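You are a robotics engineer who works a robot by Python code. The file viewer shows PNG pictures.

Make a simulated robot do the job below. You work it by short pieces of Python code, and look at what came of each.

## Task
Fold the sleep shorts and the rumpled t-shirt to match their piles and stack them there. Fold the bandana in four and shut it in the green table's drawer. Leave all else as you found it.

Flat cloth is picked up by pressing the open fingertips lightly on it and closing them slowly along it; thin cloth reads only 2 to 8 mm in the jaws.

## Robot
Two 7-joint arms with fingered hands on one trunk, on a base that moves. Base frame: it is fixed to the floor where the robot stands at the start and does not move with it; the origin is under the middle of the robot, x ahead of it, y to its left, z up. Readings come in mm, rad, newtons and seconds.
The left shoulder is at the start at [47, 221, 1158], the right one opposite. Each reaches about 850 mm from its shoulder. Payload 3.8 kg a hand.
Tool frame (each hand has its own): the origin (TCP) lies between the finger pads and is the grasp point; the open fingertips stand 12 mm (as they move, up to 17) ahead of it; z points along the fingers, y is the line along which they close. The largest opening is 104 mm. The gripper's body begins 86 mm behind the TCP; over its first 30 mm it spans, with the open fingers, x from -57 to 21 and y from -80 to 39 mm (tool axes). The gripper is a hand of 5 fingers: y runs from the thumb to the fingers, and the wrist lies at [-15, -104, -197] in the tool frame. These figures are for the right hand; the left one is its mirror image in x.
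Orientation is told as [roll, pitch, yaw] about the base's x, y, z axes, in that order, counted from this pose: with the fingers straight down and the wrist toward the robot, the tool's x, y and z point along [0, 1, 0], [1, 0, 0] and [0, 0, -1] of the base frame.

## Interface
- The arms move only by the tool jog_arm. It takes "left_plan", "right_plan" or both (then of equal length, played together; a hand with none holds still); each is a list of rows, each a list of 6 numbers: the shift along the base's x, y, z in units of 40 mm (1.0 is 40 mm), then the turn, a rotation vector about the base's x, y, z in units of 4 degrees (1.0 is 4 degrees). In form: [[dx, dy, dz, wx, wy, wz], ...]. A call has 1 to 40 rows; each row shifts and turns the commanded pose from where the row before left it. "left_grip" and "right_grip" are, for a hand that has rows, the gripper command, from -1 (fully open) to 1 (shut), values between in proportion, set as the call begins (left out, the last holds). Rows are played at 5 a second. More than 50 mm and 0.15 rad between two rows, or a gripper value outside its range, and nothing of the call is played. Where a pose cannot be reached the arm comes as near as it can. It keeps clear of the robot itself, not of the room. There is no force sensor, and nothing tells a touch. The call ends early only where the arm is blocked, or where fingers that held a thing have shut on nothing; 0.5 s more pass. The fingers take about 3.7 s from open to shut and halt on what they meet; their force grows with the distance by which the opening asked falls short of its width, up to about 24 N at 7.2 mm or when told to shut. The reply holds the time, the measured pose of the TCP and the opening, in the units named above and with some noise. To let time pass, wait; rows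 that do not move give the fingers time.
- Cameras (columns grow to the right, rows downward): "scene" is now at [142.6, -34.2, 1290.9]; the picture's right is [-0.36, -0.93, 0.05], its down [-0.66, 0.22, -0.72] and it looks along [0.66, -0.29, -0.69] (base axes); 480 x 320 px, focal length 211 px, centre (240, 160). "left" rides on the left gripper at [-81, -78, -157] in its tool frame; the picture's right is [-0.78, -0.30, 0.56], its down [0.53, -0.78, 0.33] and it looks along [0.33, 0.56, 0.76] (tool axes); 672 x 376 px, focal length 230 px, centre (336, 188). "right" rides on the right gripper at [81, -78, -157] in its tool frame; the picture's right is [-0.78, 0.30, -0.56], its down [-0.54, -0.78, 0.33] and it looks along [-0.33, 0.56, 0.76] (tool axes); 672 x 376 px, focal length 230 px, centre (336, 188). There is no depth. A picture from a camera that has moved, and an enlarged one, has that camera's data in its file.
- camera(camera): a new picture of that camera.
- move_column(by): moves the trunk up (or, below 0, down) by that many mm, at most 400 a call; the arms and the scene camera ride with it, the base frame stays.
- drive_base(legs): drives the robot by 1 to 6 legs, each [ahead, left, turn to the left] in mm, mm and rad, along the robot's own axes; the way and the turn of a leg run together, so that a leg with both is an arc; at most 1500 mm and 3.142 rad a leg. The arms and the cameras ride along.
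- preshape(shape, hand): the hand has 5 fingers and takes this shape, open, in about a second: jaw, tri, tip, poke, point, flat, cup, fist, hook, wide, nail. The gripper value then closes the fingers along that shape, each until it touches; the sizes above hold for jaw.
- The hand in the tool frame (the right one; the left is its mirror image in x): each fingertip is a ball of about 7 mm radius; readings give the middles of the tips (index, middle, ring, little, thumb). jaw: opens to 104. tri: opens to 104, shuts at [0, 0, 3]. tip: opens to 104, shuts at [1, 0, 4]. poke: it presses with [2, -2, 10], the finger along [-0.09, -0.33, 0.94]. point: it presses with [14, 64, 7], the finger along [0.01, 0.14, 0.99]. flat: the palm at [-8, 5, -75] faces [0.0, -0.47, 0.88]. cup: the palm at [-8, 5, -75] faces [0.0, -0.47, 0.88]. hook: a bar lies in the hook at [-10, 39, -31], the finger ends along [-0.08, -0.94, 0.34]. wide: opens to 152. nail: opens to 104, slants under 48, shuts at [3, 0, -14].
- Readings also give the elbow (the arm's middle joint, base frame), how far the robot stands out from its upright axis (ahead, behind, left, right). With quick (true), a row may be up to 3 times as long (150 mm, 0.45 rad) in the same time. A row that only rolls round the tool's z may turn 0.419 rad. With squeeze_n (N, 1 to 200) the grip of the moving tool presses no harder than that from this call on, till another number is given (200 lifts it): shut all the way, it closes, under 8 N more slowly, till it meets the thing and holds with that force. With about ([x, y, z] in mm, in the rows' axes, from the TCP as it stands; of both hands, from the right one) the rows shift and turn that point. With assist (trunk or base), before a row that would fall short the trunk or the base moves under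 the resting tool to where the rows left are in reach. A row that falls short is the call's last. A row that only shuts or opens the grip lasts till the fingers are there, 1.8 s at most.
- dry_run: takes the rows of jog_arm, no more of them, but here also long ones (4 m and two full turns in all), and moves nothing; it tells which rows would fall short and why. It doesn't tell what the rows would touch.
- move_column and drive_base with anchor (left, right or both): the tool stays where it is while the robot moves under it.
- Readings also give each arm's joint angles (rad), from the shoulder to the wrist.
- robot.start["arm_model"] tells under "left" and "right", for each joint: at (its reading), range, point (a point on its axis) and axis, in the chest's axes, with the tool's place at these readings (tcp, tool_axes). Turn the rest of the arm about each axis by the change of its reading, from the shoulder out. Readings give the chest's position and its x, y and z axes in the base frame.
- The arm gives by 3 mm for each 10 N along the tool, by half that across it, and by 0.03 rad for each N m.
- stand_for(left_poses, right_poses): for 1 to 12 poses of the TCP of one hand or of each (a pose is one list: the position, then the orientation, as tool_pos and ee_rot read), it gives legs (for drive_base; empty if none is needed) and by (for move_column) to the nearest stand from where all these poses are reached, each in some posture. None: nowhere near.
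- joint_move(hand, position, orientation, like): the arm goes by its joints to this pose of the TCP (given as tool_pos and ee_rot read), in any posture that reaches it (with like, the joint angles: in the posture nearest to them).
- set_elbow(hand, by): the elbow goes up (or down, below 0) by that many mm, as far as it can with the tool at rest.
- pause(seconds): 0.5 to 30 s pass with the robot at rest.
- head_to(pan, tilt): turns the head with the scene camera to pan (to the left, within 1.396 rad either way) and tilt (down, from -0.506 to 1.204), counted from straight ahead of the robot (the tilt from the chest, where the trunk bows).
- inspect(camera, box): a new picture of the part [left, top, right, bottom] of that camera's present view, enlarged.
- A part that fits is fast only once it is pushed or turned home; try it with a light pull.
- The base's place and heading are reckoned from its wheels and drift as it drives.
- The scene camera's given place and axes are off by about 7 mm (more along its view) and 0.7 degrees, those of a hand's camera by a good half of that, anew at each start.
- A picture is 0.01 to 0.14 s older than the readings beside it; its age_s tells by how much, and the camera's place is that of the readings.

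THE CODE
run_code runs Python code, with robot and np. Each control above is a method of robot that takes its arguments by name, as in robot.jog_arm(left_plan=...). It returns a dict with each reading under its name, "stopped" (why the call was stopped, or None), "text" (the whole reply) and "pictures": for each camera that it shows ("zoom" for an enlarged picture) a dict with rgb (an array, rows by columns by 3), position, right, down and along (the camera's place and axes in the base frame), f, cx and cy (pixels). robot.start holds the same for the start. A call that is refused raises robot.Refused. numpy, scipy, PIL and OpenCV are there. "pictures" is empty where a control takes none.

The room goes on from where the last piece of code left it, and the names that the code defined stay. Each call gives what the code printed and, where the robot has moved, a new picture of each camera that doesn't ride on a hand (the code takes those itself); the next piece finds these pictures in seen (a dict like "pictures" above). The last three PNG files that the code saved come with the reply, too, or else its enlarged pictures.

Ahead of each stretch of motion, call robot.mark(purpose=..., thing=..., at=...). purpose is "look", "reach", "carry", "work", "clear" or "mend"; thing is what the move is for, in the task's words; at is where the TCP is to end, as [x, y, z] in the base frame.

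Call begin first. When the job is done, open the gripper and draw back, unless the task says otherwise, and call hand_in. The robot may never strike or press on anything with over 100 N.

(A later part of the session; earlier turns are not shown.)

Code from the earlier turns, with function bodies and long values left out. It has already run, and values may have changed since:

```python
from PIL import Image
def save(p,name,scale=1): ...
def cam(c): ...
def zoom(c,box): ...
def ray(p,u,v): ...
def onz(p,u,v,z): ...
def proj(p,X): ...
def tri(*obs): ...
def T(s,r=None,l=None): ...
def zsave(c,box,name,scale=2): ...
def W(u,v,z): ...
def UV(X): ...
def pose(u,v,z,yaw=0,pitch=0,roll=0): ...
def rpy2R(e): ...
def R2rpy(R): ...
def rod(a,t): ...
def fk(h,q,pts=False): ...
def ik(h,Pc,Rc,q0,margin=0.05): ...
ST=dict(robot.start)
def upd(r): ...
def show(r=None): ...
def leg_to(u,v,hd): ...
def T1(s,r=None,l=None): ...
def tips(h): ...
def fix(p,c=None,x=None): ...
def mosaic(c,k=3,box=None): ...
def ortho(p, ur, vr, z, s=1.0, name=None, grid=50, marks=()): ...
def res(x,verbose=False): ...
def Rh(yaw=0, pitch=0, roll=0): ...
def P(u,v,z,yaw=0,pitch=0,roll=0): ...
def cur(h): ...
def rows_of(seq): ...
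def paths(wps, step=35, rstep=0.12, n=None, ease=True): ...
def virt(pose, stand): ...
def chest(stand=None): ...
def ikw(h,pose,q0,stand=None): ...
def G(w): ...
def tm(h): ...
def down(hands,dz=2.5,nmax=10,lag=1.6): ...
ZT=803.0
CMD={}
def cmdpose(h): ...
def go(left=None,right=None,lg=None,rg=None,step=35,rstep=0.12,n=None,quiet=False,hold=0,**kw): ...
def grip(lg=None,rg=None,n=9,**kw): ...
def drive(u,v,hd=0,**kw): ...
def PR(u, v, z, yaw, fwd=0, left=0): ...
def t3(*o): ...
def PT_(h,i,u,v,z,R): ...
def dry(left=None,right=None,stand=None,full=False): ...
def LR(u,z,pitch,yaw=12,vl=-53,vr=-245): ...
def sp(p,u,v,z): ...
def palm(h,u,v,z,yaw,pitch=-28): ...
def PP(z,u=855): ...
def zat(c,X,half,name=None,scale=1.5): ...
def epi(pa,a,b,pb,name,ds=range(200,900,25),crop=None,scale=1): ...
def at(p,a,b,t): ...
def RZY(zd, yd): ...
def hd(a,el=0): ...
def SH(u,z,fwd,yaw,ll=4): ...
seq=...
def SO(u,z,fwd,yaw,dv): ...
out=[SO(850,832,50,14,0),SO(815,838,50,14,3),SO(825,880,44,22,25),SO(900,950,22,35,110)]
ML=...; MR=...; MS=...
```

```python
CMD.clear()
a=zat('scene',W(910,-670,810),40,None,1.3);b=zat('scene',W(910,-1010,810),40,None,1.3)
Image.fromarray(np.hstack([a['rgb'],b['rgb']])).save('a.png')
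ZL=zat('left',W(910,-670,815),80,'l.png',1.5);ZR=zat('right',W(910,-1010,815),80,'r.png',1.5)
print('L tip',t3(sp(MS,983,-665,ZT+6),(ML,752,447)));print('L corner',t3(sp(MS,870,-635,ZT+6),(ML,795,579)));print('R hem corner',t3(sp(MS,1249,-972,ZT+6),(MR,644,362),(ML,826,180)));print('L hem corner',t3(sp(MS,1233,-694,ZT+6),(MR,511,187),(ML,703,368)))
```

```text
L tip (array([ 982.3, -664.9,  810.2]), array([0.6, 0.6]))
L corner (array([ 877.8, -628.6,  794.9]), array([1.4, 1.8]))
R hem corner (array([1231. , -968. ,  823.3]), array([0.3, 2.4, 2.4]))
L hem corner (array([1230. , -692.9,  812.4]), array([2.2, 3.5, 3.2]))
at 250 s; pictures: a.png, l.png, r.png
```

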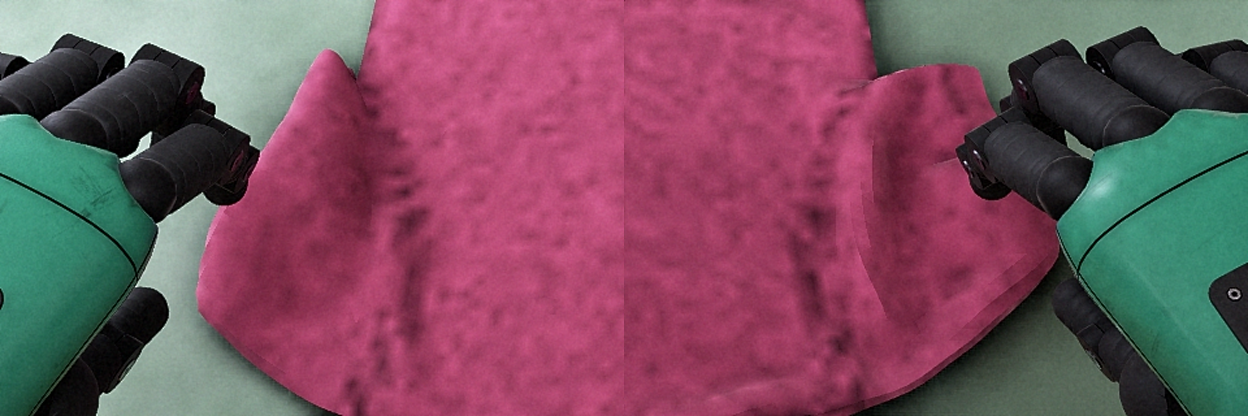

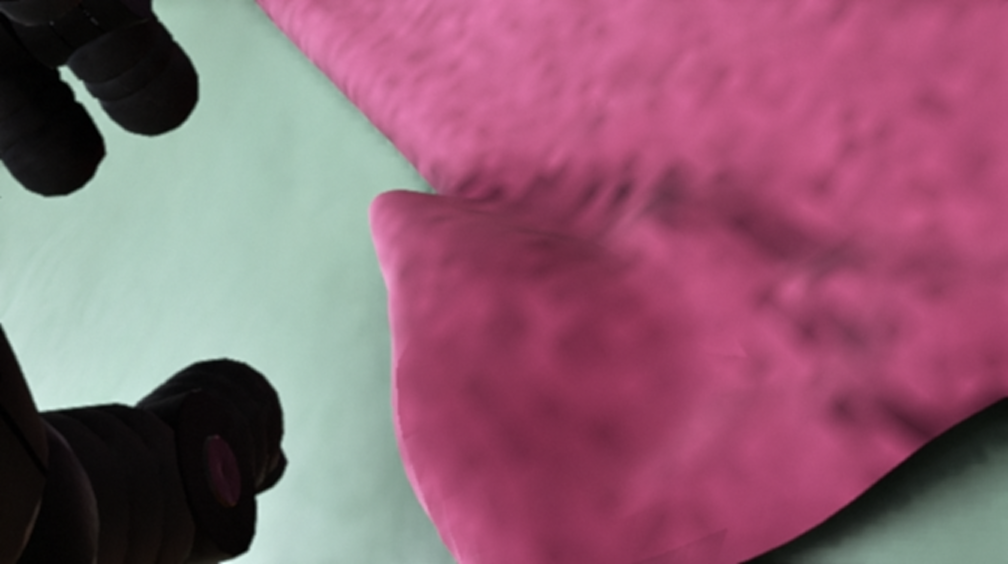

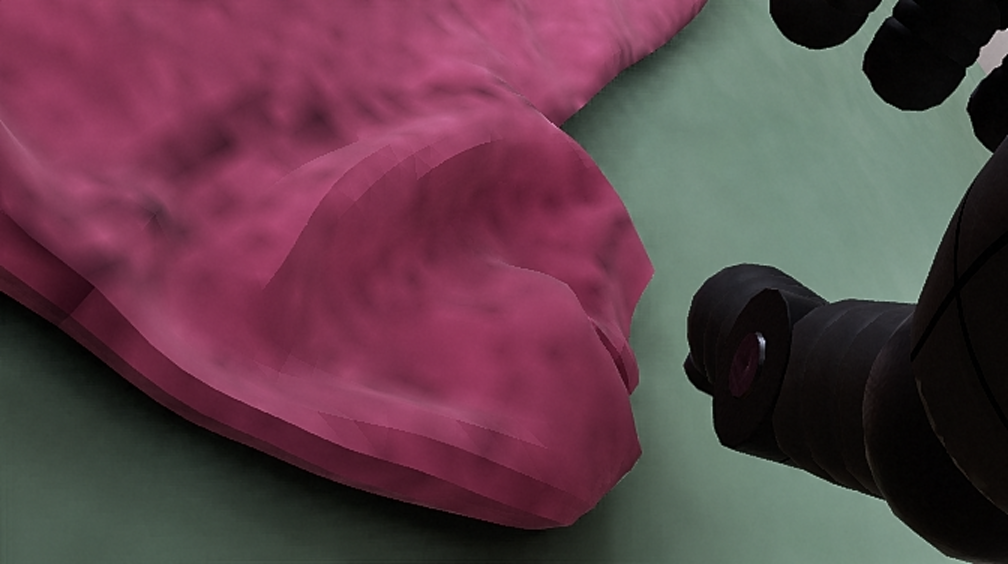

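```python
robot.mark(purpose='reach',thing='t-shirt',at=W(1190,-702,815).tolist())
st=(532,-838,0)
l0=P(1190,-702,925,0);r0=P(905,-700,935,80)
lm=PR(950,-650,945,-20,22)
rm=PR(900,-960,940,45,15)
if dry([lm,virt(l0,st)],[rm,virt(r0,st)]):
    r=go([lm,virt(l0,st)],[rm,virt(r0,st)],lg=G(50),rg=G(38),step=35)
    r=drive(*st)
    r=upd(robot.move_column(by=-55));CMD.clear();show(r)
    MS=mosaic('scene',3);save(MS,'s.png');ML=mosaic('left',2);MR=mosaic('right',2)
    b=ortho(ML,(1050,1300),(-850,-600),ZT+5,.4,'l.png',marks=tm('left'));b=ortho(MR,(770,1070),(-850,-550),ZT+8,.4,'r.png',marks=tm('right'))
```

```text
every row is in reach
left uvz [1125.2 -697.8  925.2] rot [-0.0, -0.0, 0.22] w 49.0 q [1.43, 0.56, -1.49, 1.31, 0.91, -1.03, 0.9]
right uvz [ 840.2 -695.5  934. ] rot [0.0, 0.0, 1.63] w 37.5 q [0.99, 0.25, -1.16, 1.82, 1.02, -1.25, -0.06]
t 252.8 base [645.8, -706.1, 0.232] uv [ 467.8 -834.7    0. ] chest [642.4, -706.2, 1214.2] bow 0.078 out [720.0, 350.0, 420.0, 330.0]
left uvz [1190.5 -703.6  924. ] rot [-0.0, -0.0, 0.22] w 49.0 q [1.43, 0.57, -1.49, 1.31, 0.91, -1.03, 0.9]
right uvz [ 905.7 -700.9  933.8] rot [0.0, 0.0, 1.62] w 37.5 q [0.99, 0.26, -1.16, 1.83, 1.02, -1.25, -0.06]
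t 254.4 base [715.1, -698.7, 0.224] uv [ 537.  -843.3    0. ] chest [706.7, -695.2, 1214.1] bow 0.079 out [720.0, 380.0, 420.0, 330.0]
left uvz [1189.5 -703.3  871.1] rot [-0.01, -0.0, 0.22] w 49.0 q [1.06, 0.46, -0.85, 1.4, 0.55, -1.29, 0.65]
right uvz [ 904.7 -701.   880.3] rot [0.0, -0.0, 1.62] w 37.5 q [0.94, 0.22, -1.08, 1.88, 0.93, -1.34, -0.07]
t 255.7 base [715.1, -698.7, 0.224] uv [ 537.  -843.3    0. ] chest [720.9, -692.2, 1158.0] bow 0.134 out [720.0, 380.0, 410.0, 330.0]
at 256 s; pictures: scene, s.png, l.png, r.png
```

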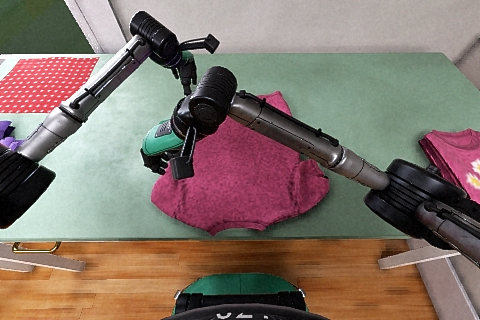

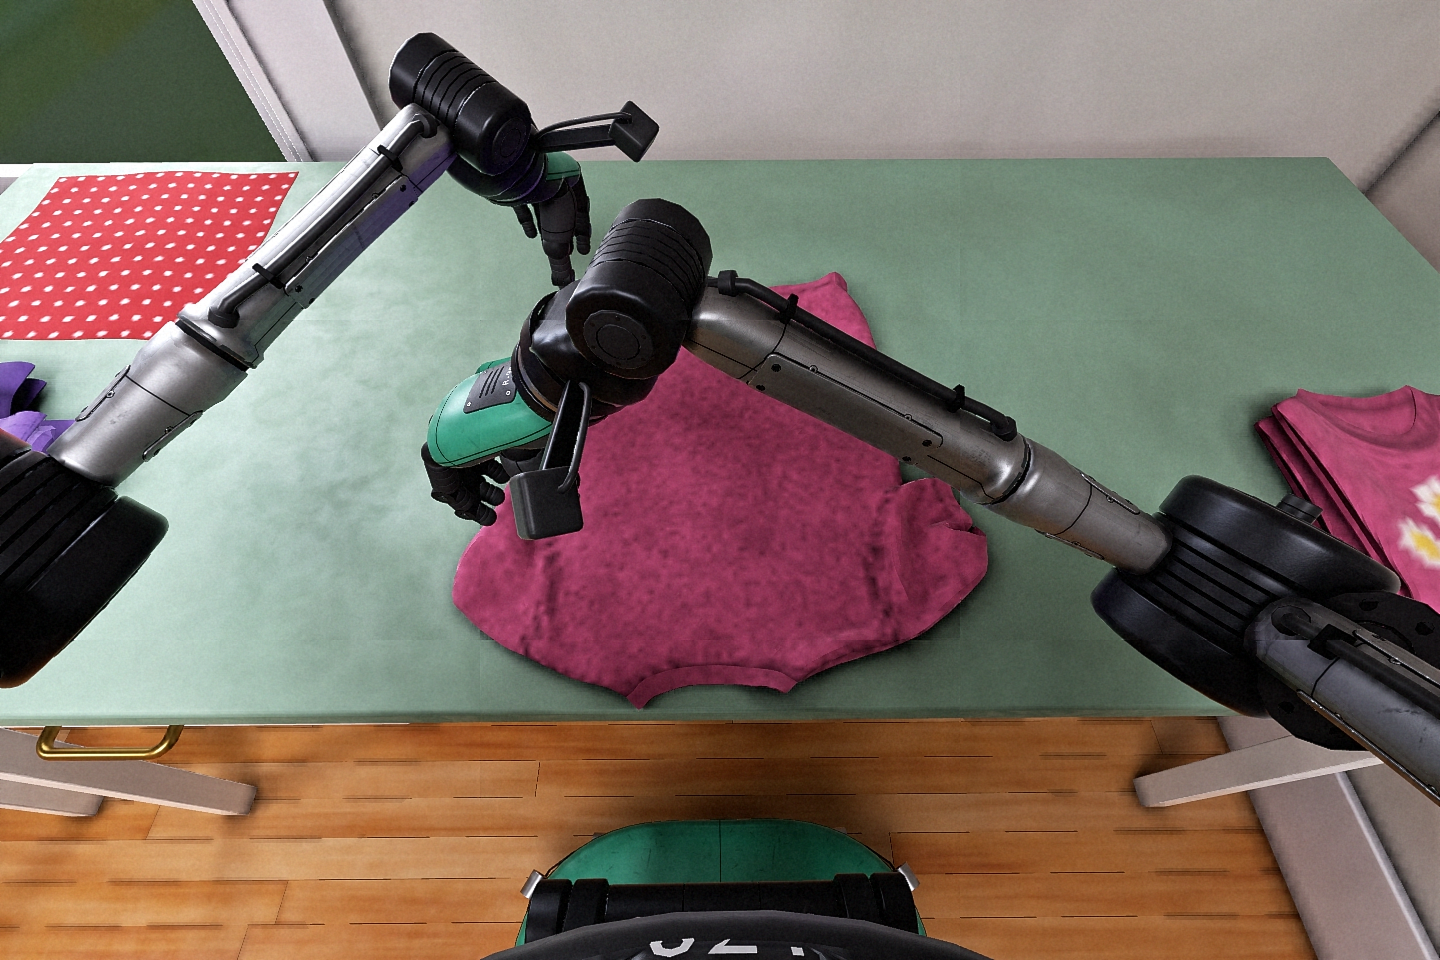

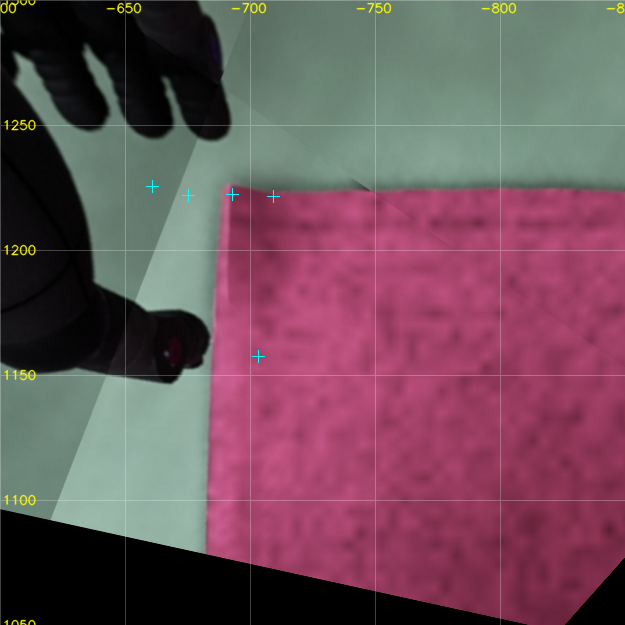

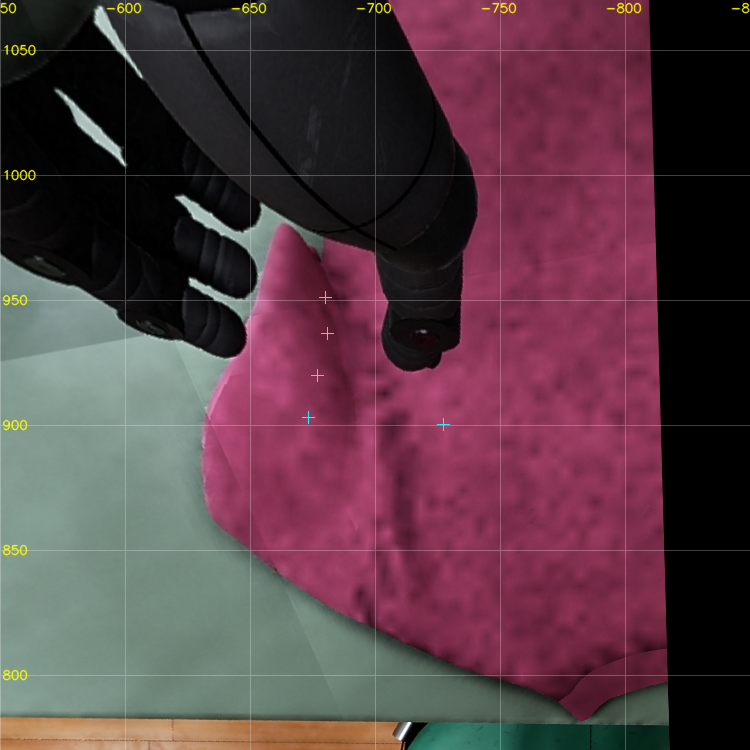

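```python
r=go([P(1184,-700,832,0),P(1184,-700,812.5,0)],[P(890,-651,840,82),P(890,-651,813.5,82)],step=14)
r=go([P(1184,-700,812.5,0)],[P(888,-662,813.5,82)],lg=1,rg=1,n=7,hold=4);print(ST['left_fingertips'],ST['right_fingertips'])
robot.mark(purpose='work',thing='t-shirt',at=W(1190,-798,830).tolist())
r=go([PR(1188,-712,848,0,0,8)],[PR(888,-680,862,84,0,8)],step=12)
save(mosaic('left',2),'l.png');save(mosaic('right',2),'r.png')
```

```text
left off by [ 0.3 -0.   3.8]
right off by [-0.3  0.7  2.1]
left uvz [1184.3 -700.   816.3] rot [0.0, -0.01, 0.24] w 49.2 q [0.98, 0.45, -0.87, 1.36, 0.47, -1.18, 0.69]
right uvz [ 889.7 -650.3  815.6] rot [0.0, 0.0, 1.66] w 38.2 q [0.88, 0.1, -1.2, 1.7, 0.83, -1.2, -0.12]
t 257.8 base [715.1, -698.7, 0.224] uv [ 537.  -843.3    0. ] chest [719.9, -692.7, 1158.4] bow 0.133 out [710.0, 380.0, 410.0, 330.0]
left off by [ 0.6 -0.9  4.4]
right off by [-0.5  0.3  2.3]
left uvz [1184.6 -700.9  816.9] rot [0.0, -0.0, 0.24] w 0.0 q [0.99, 0.45, -0.87, 1.36, 0.47, -1.19, 0.69]
right uvz [ 887.5 -661.7  815.8] rot [0.0, 0.0, 1.66] w 0.0 q [0.87, 0.13, -1.2, 1.74, 0.83, -1.21, -0.11]
t 260.5 base [715.1, -698.7, 0.224] uv [ 537.  -843.3    0. ] chest [720.4, -692.9, 1158.2] bow 0.134 out [690.0, 380.0, 410.0, 330.0]
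[[-7.0, 2.6, 4.6], [10.8, 1.0, 5.3], [27.4, 0.0, 1.7], [42.7, 1.5, -11.4], [1.6, -14.9, 4.6]] [[6.7, 1.2, 4.2], [-9.9, 4.0, 4.0], [-27.5, 0.1, -0.6], [-43.2, 1.2, -10.9], [-0.7, -11.6, 3.4]]
left uvz [1188.1 -711.5  846.9] rot [0.14, -0.0, 0.24] w 0.0 q [1.08, 0.39, -0.92, 1.35, 0.4, -1.34, 0.68]
right uvz [ 888.8 -680.1  860.9] rot [0.02, -0.13, 1.69] w 0.0 q [0.85, 0.25, -1.1, 1.89, 0.95, -1.17, -0.18]
t 262.3 base [715.0, -698.7, 0.224] uv [ 536.9 -843.3    0. ] chest [721.2, -692.2, 1158.1] bow 0.135 out [690.0, 380.0, 390.0, 330.0]
at 263 s; pictures: scene, l.png, r.png
```

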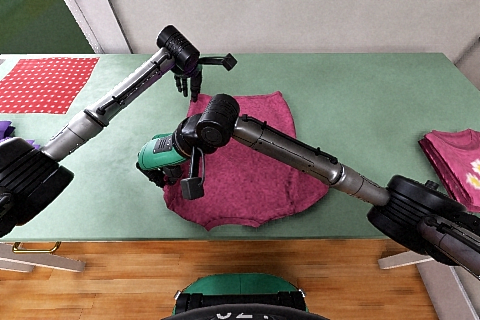

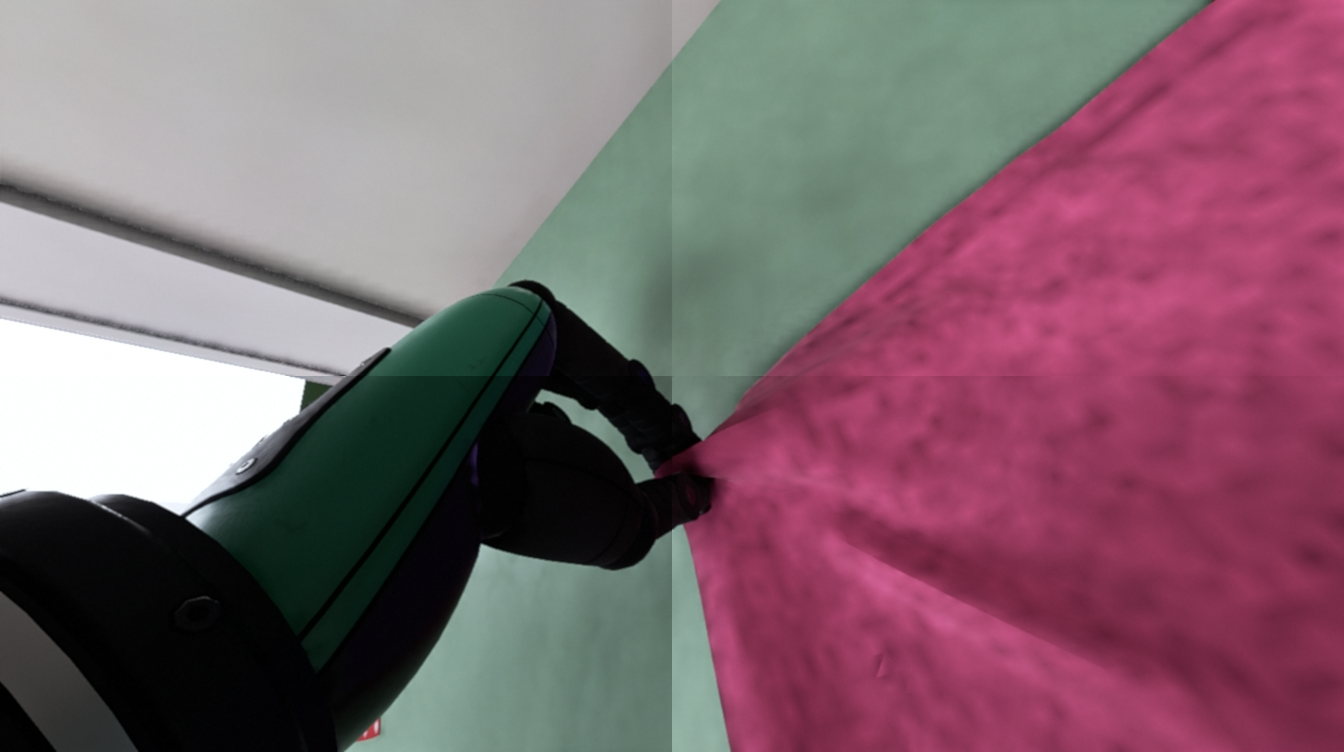

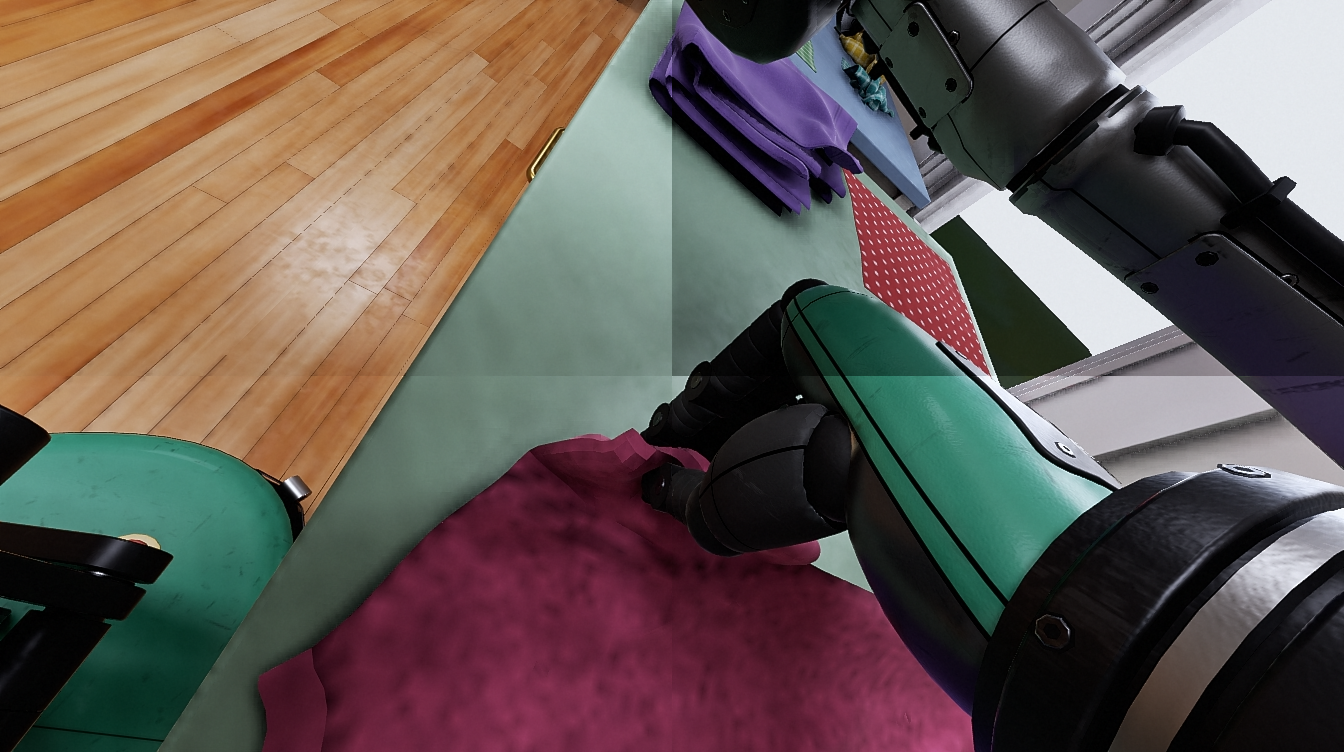

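```python
la=[PR(1190,-750,868,0,0,24),PR(1190,-786,850,0,0,36),PR(1190,-800,831,0,0,40)]
ra=[PR(886,-745,888,88,0,25),PR(886,-802,862,92,0,40),PR(886,-824,833,95,0,45)]
if dry(la,ra):
    r=go(la,ra,step=16,rstep=.08)
    MS=mosaic('scene',3,[140,60,340,250]);_=ortho(MS,(760,1300),(-1130,-550),ZT+10,.6,'o.png',50)
    save(mosaic('left',2),'l.png');save(mosaic('right',2),'r.png')
```

```text
every row is in reach
left uvz [1189.5 -800.2  829.5] rot [0.7, -0.0, 0.23] w 0.0 q [1.32, -0.16, -1.4, 0.67, 0.23, -1.46, 0.73]
right uvz [ 886.4 -823.7  831.9] rot [-0.08, -0.78, 1.92] w 0.0 q [0.28, 0.66, -0.62, 1.88, 2.0, -0.96, -1.51]
t 265.7 base [715.0, -698.7, 0.224] uv [ 536.9 -843.3    0. ] chest [721.0, -692.3, 1158.1] bow 0.134 out [700.0, 380.0, 300.0, 470.0]
at 266 s; pictures: scene, o.png, l.png, r.png
```

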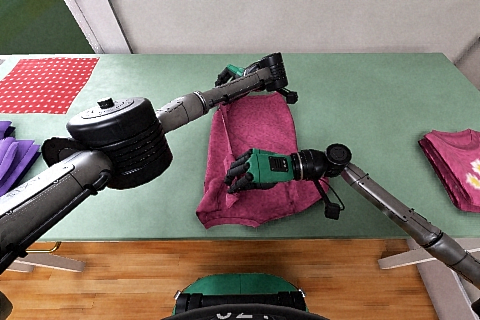

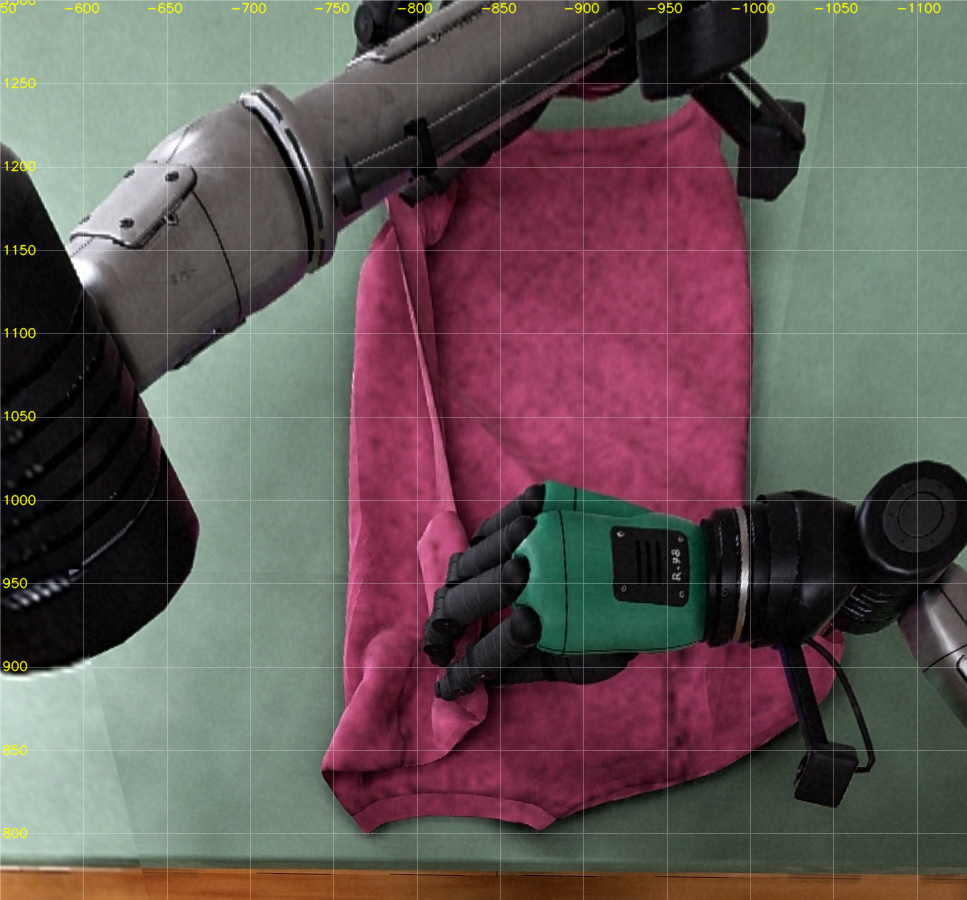

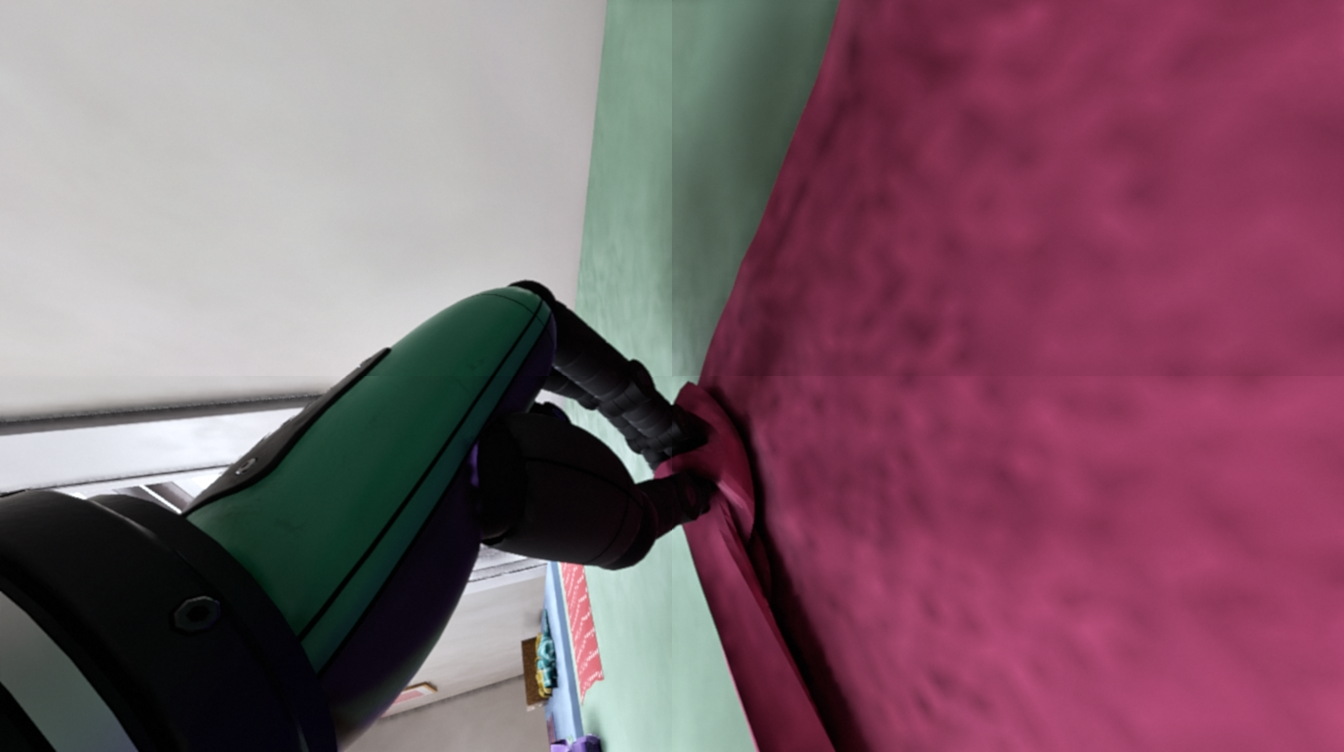

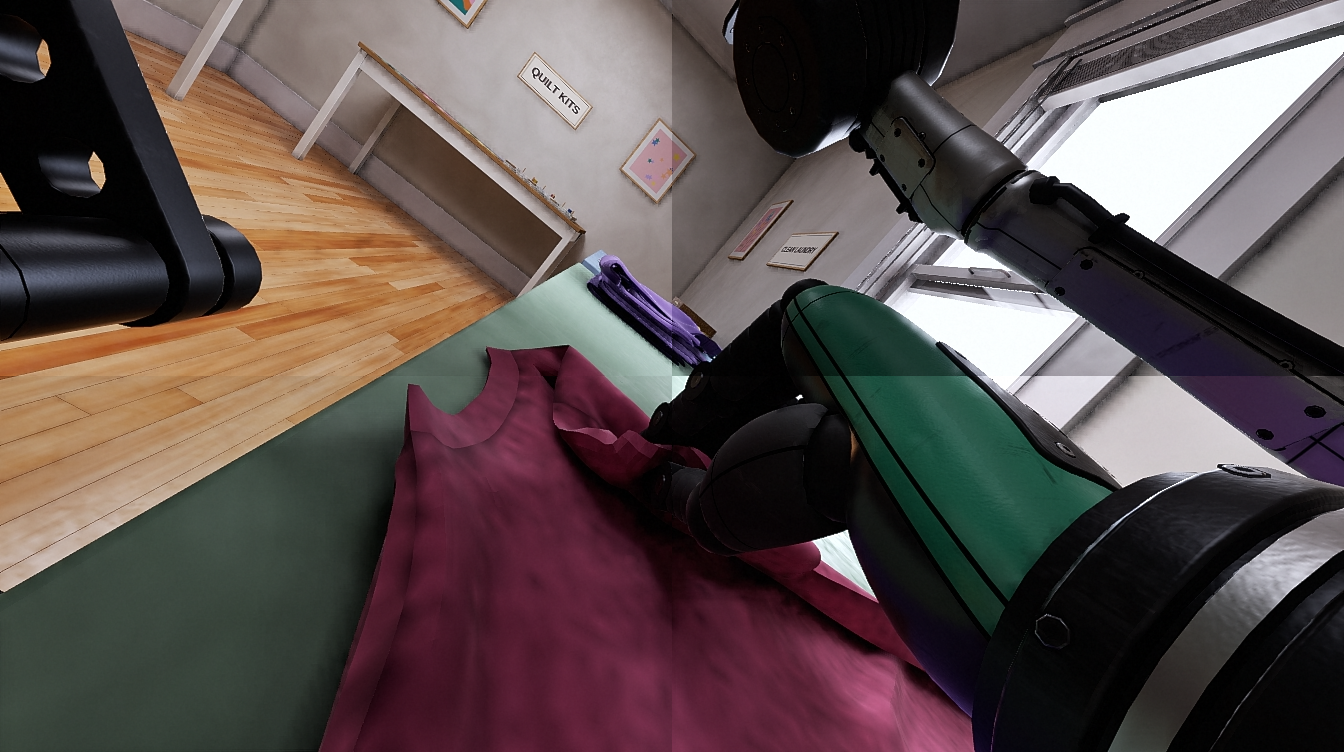

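```python
la=[PR(1190,-815,831,0,0,32),PR(1192,-845,829,0,0,15),PR(1192,-868,830,0,0,5),PR(1185,-870,880,-10,0,0),P(1150,-700,960,-35)]
ra=[PR(886,-842,836,95,0,36),PR(888,-880,832,95,0,12),PR(890,-925,832,92,0,0),PR(892,-950,885,80,0,0),P(950,-1090,960,45)]
if dry(la,ra):
    r=grip(G(40),G(34),n=5)
    r=go(la[:3],ra[:3],step=14,rstep=.09,quiet=True)
    robot.mark(purpose='clear',thing='t-shirt',at=ra[-1][0].tolist())
    r=go(la[3:],ra[3:],step=32)
    MS=mosaic('scene',4,[160,70,340,250]);_=ortho(MS,(760,1300),(-1130,-650),ZT+10,.55,'o.png',50)
    ML=mosaic('left',2);MR=mosaic('right',2);save(ML,'l.png');save(MR,'r.png')
```

```text
every row is in reach
widths 39.8 35.0
left uvz [1150.5 -700.1  958.6] rot [0.0, 0.0, -0.38] w 39.8 q [1.36, 0.73, -1.07, 1.53, 1.23, -1.17, 0.1]
right uvz [  950.1 -1090.6   958.9] rot [0.0, 0.0, 1.02] w 34.7 q [0.56, 1.59, -0.42, 2.24, 1.69, -0.92, -0.17]
t 272.9 base [715.0, -698.7, 0.224] uv [ 536.9 -843.3    0. ] chest [721.5, -692.0, 1157.5] bow 0.135 out [680.0, 380.0, 470.0, 580.0]
at 273 s; pictures: scene, o.png, l.png, r.png
```

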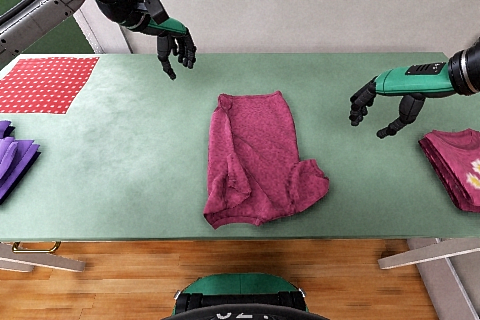

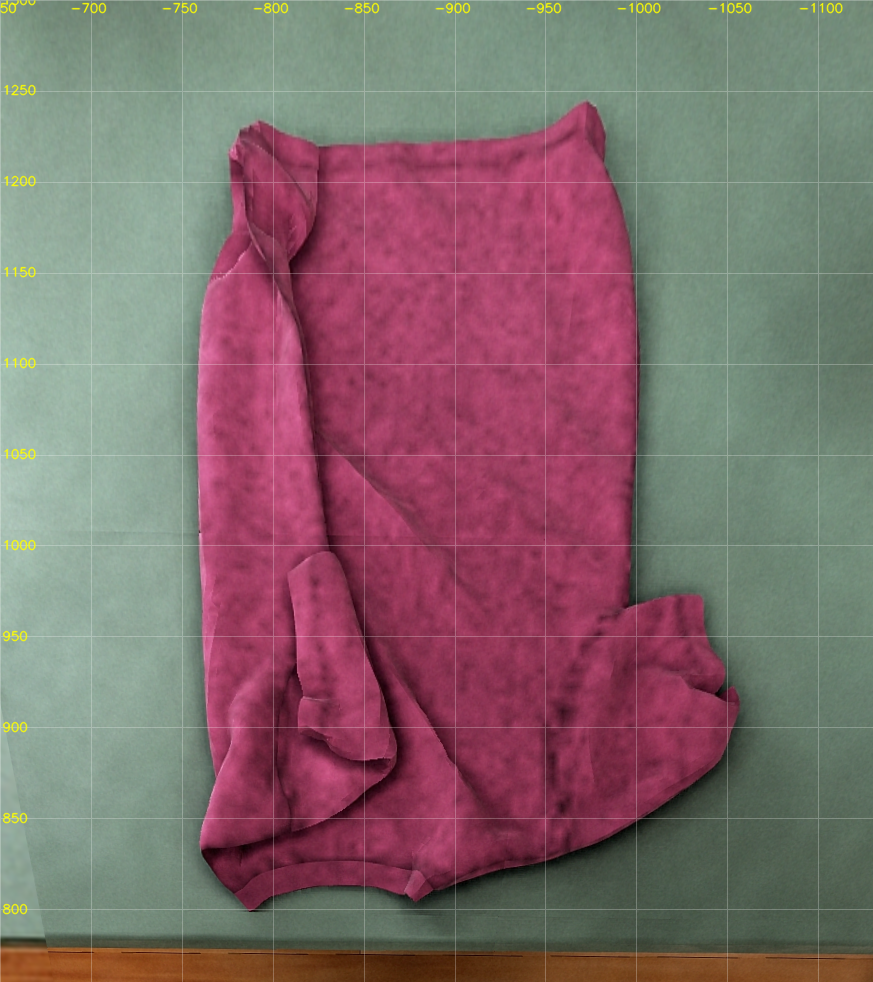

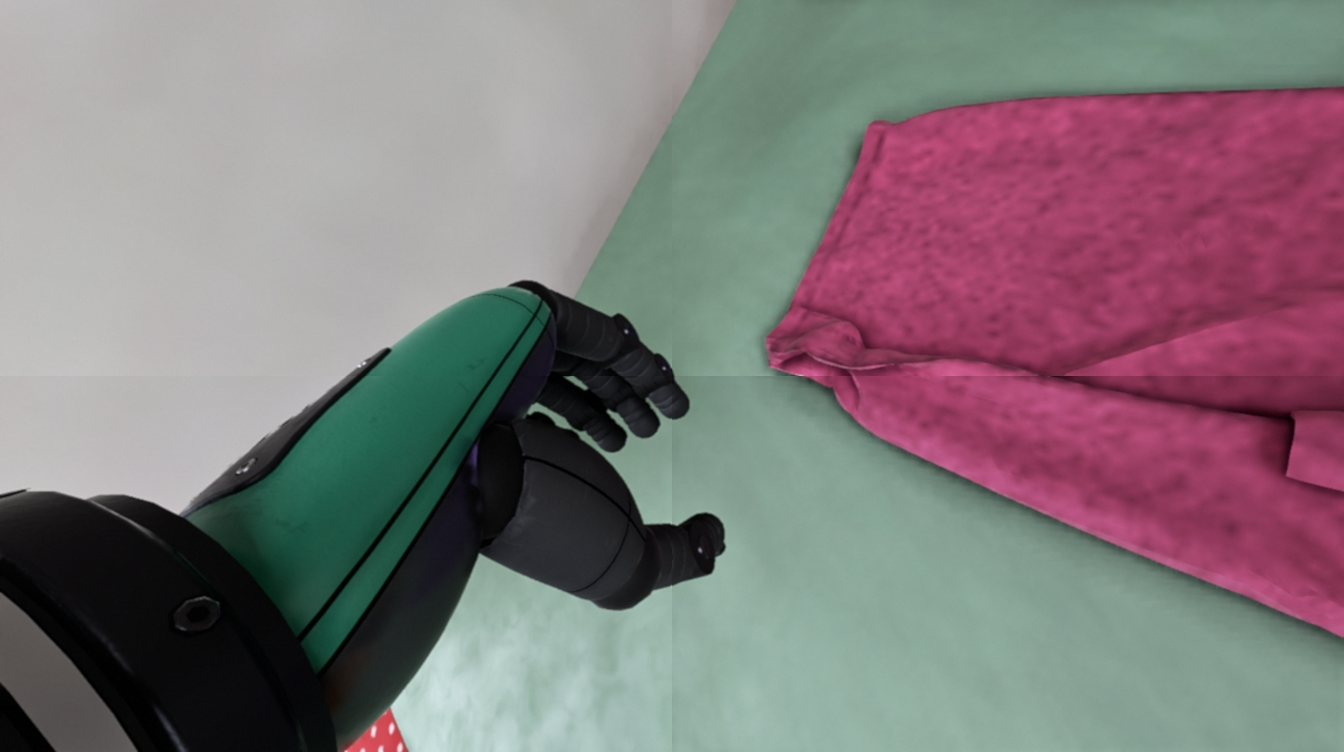

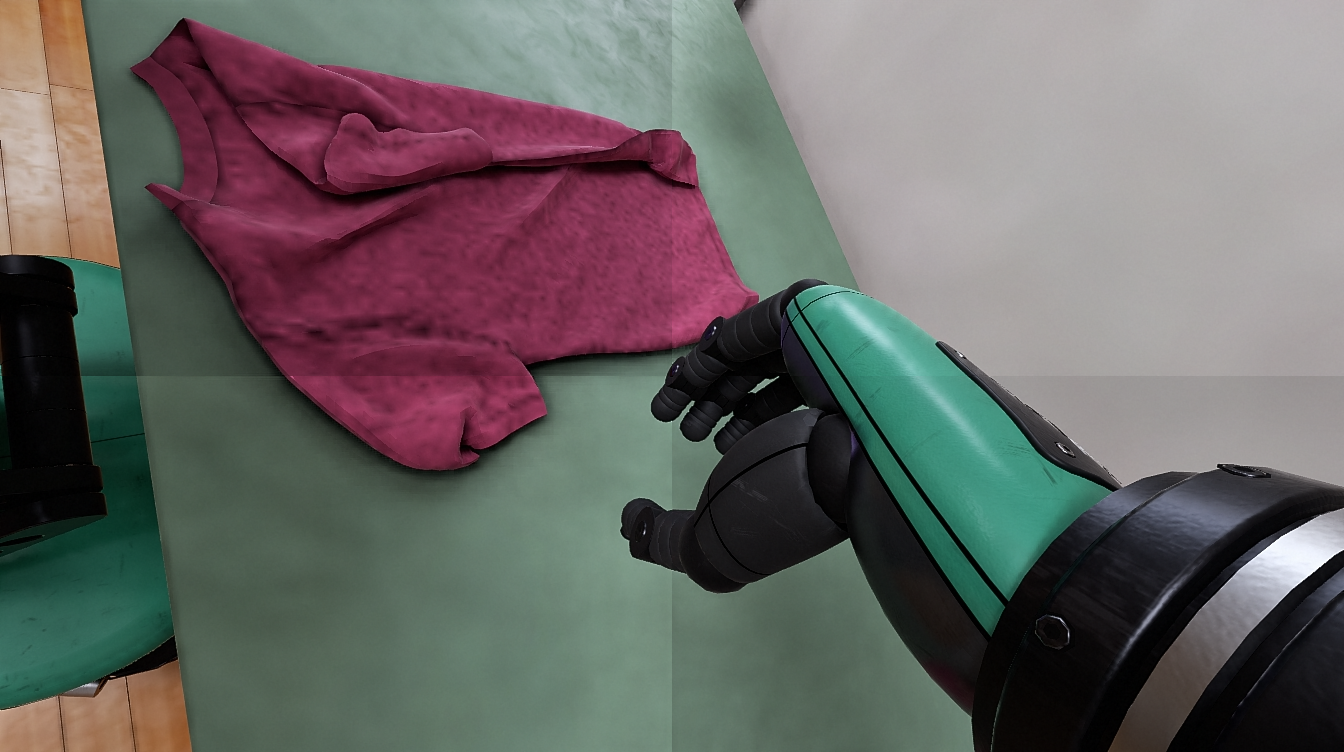

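```python
ZL=zat('left',W(1190,-800,815),70,'l.png',1.5);ZR=zat('right',W(930,-830,820),110,'r.png',1.5);ZS=zat('scene',W(1190,-800,815),40,'a.png',2)
print('cuff far-left',t3(sp(MS,985,-808,ZT+10),(ML,1287,474),(MR,474,129)))
print('cuff far-right',t3(sp(MS,995,-832,ZT+10),(ML,1294,411),(MR,493,163)))
print('cuff near-left',t3(sp(MS,897,-814,ZT+10),(MR,345,114)))
print('cuff near-right',t3(sp(MS,883,-866,ZT+10),(MR,335,190)))
print('shoulder',t3(sp(MS,833,-760,ZT+10),(MR,185,19)))
print('hem Z right',t3(sp(MS,1220,-826,ZT+10),(MR,696,186),(ML,797,306)))
print('hem Z left',t3(sp(MS,1216,-777,ZT+10),(ML,770,366),(MR,681,131)))
```

```text
cuff far-left (array([ 976.7, -806.8,  825.7]), array([3.3, 6. , 2.7]))
cuff far-right (array([ 984. , -832.4,  825.2]), array([3.1, 3.6, 2. ]))
cuff near-left (array([ 890.4, -814.4,  829.5]), array([2.5, 2.3]))
cuff near-right (array([ 877.7, -865.8,  822.1]), array([1.9, 1.8]))
shoulder (array([ 826. , -763.4,  830.2]), array([2.1, 2.1]))
hem Z right (array([1215.3, -823.4,  814.9]), array([3.9, 1.7, 2.4]))
hem Z left (array([1200. , -772.8,  831.4]), array([9.9, 6.4, 3.9]))
at 273 s; pictures: l.png, r.png, a.png
```

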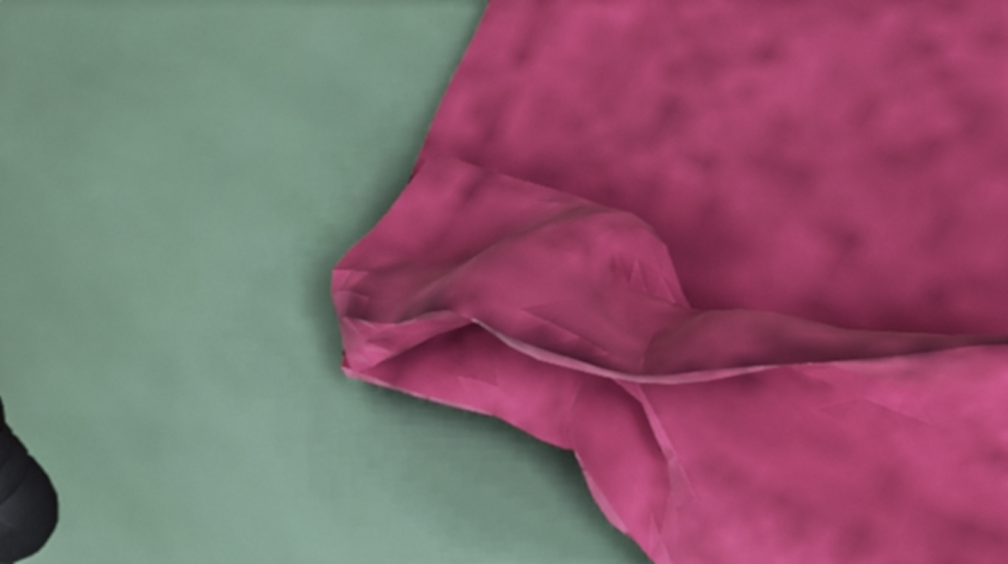

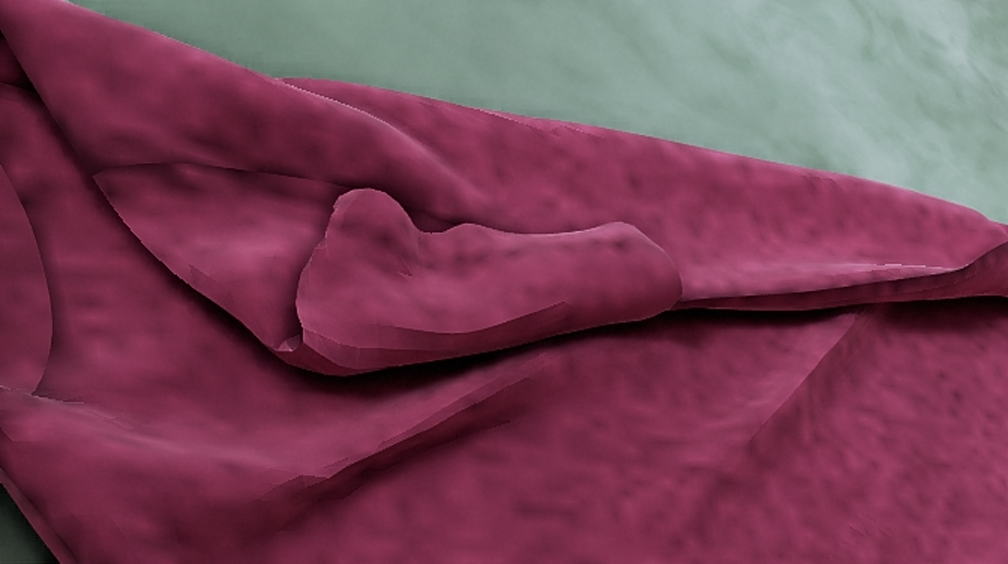

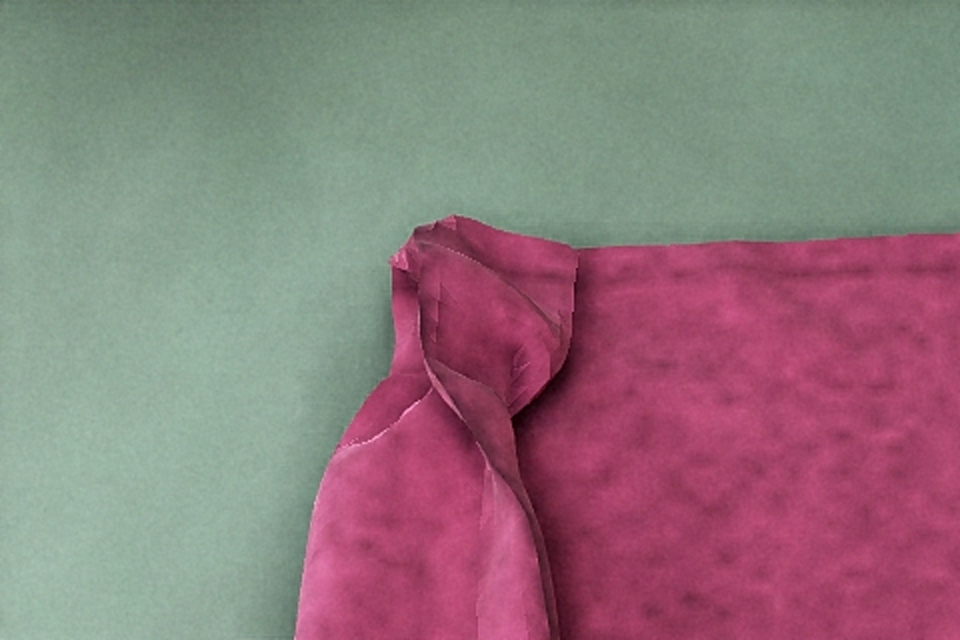

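```python
Rl=Rh(-62,-25);Rr=Rh(82,20)
la=[PT_('left',4,1188,-745,870,Rl),PT_('left',4,1190,-750,825,Rl),PT_('left',4,1196,-830,823,Rl),PT_('left',4,1200,-885,822,Rl),PT_('left',4,1190,-905,880,Rl)]
ra=[PT_('right',1,928,-798,875,Rr),PT_('right',1,928,-799,825,Rr),PT_('right',1,918,-870,824,Rr),PT_('right',1,908,-930,824,Rr),PT_('right',1,905,-950,885,Rr)]
le=PR(1165,-985,890,-80,18,0);re=P(900,-1080,900,80)
if dry(la+[le],ra+[re]):
    robot.mark(purpose='work',thing='t-shirt',at=ra[3][0].tolist())
    r=go(la[:2],ra[:2],step=25,quiet=True)
    r=go(la[2:],ra[2:],step=15,quiet=True)
    robot.mark(purpose='reach',thing='t-shirt',at=W(1165,-985,815).tolist())
    r=go([le],[re],lg=G(30),rg=G(38),step=30)
    MS=mosaic('scene',3,[140,60,380,250]);_=ortho(MS,(760,1300),(-1130,-650),ZT+10,.55,'o.png',50)
    ML=mosaic('left',2);MR=mosaic('right',2);b=ortho(ML,(900,1300),(-1100,-700),ZT+6,.5,'l.png',marks=tm('left'));b=ortho(MR,(770,1100),(-1130,-750),ZT+8,.5,'r.png',marks=tm('right'))
```

```text
every row is in reach
left off by [ 0.4 -0.5 -2.1]
left uvz [1165.4 -985.5  887.9] rot [0.31, -0.06, -1.17] w 28.3 q [1.41, -0.01, -1.28, 0.9, 1.33, -0.86, -0.7]
right uvz [  899.9 -1080.7   899.2] rot [0.0, 0.0, 1.63] w 37.7 q [0.67, 1.54, -0.7, 2.17, 1.97, -1.02, -0.95]
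t 282.0 base [715.1, -698.7, 0.224] uv [ 537.  -843.3    0. ] chest [721.5, -691.8, 1157.7] bow 0.135 out [680.0, 380.0, 300.0, 580.0]
at 282 s; pictures: scene, o.png, l.png, r.png
```

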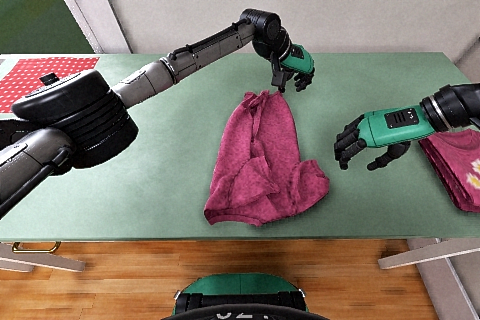

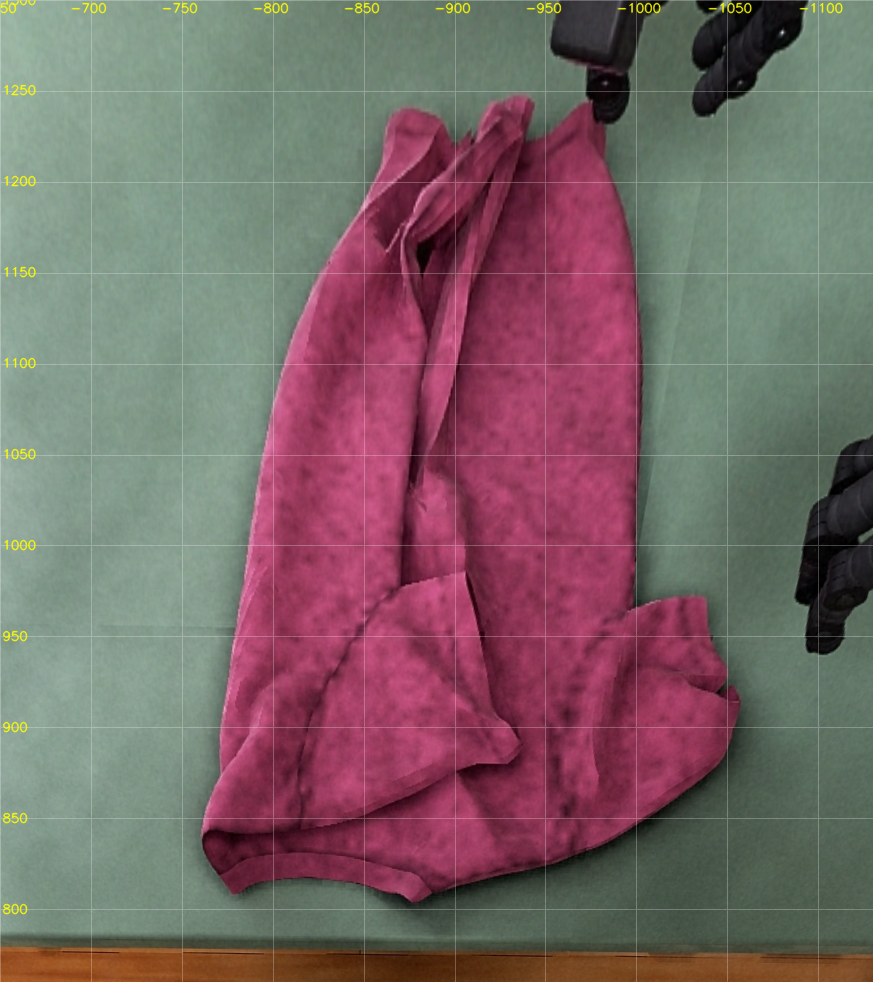

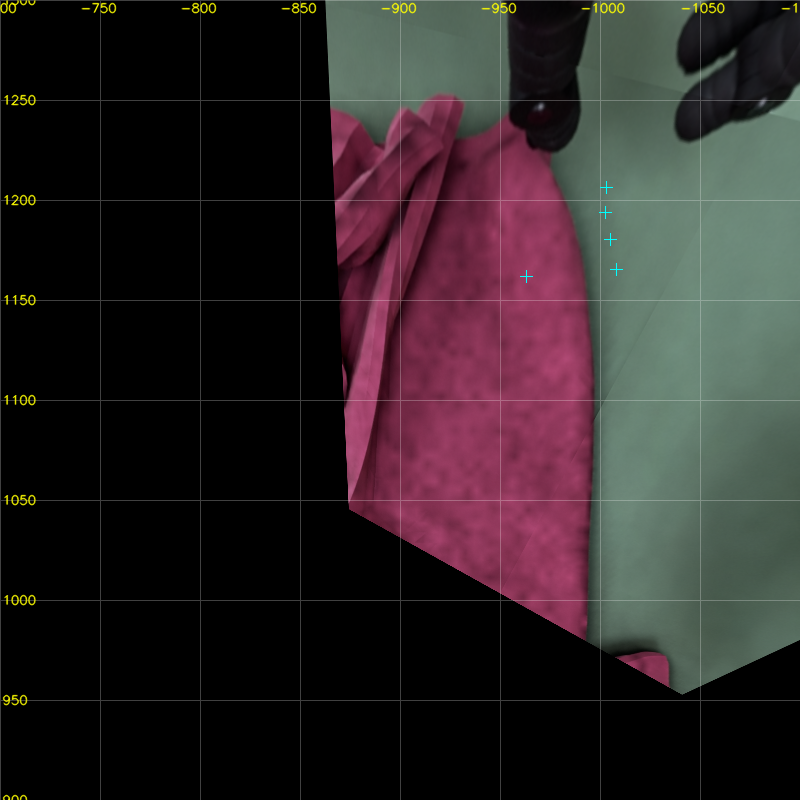

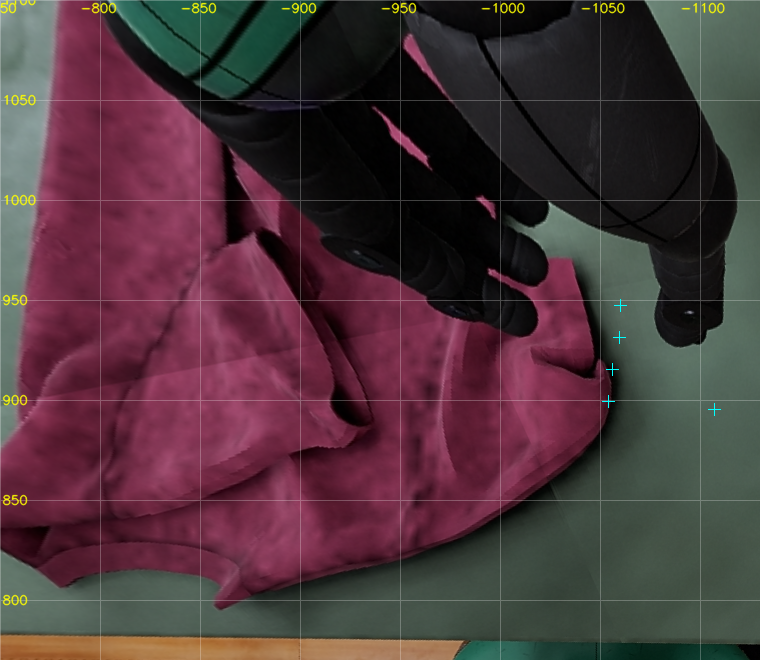

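```python
ZS=zat('scene',W(1170,-890,815),40,'a.png',2.4);ZL=zat('left',W(1190,-900,815),130,'l.png',1.6);ZR=zat('right',W(1150,-890,815),90,'r.png',1.5)
```

```text
at 282 s; pictures: a.png, l.png, r.png
```

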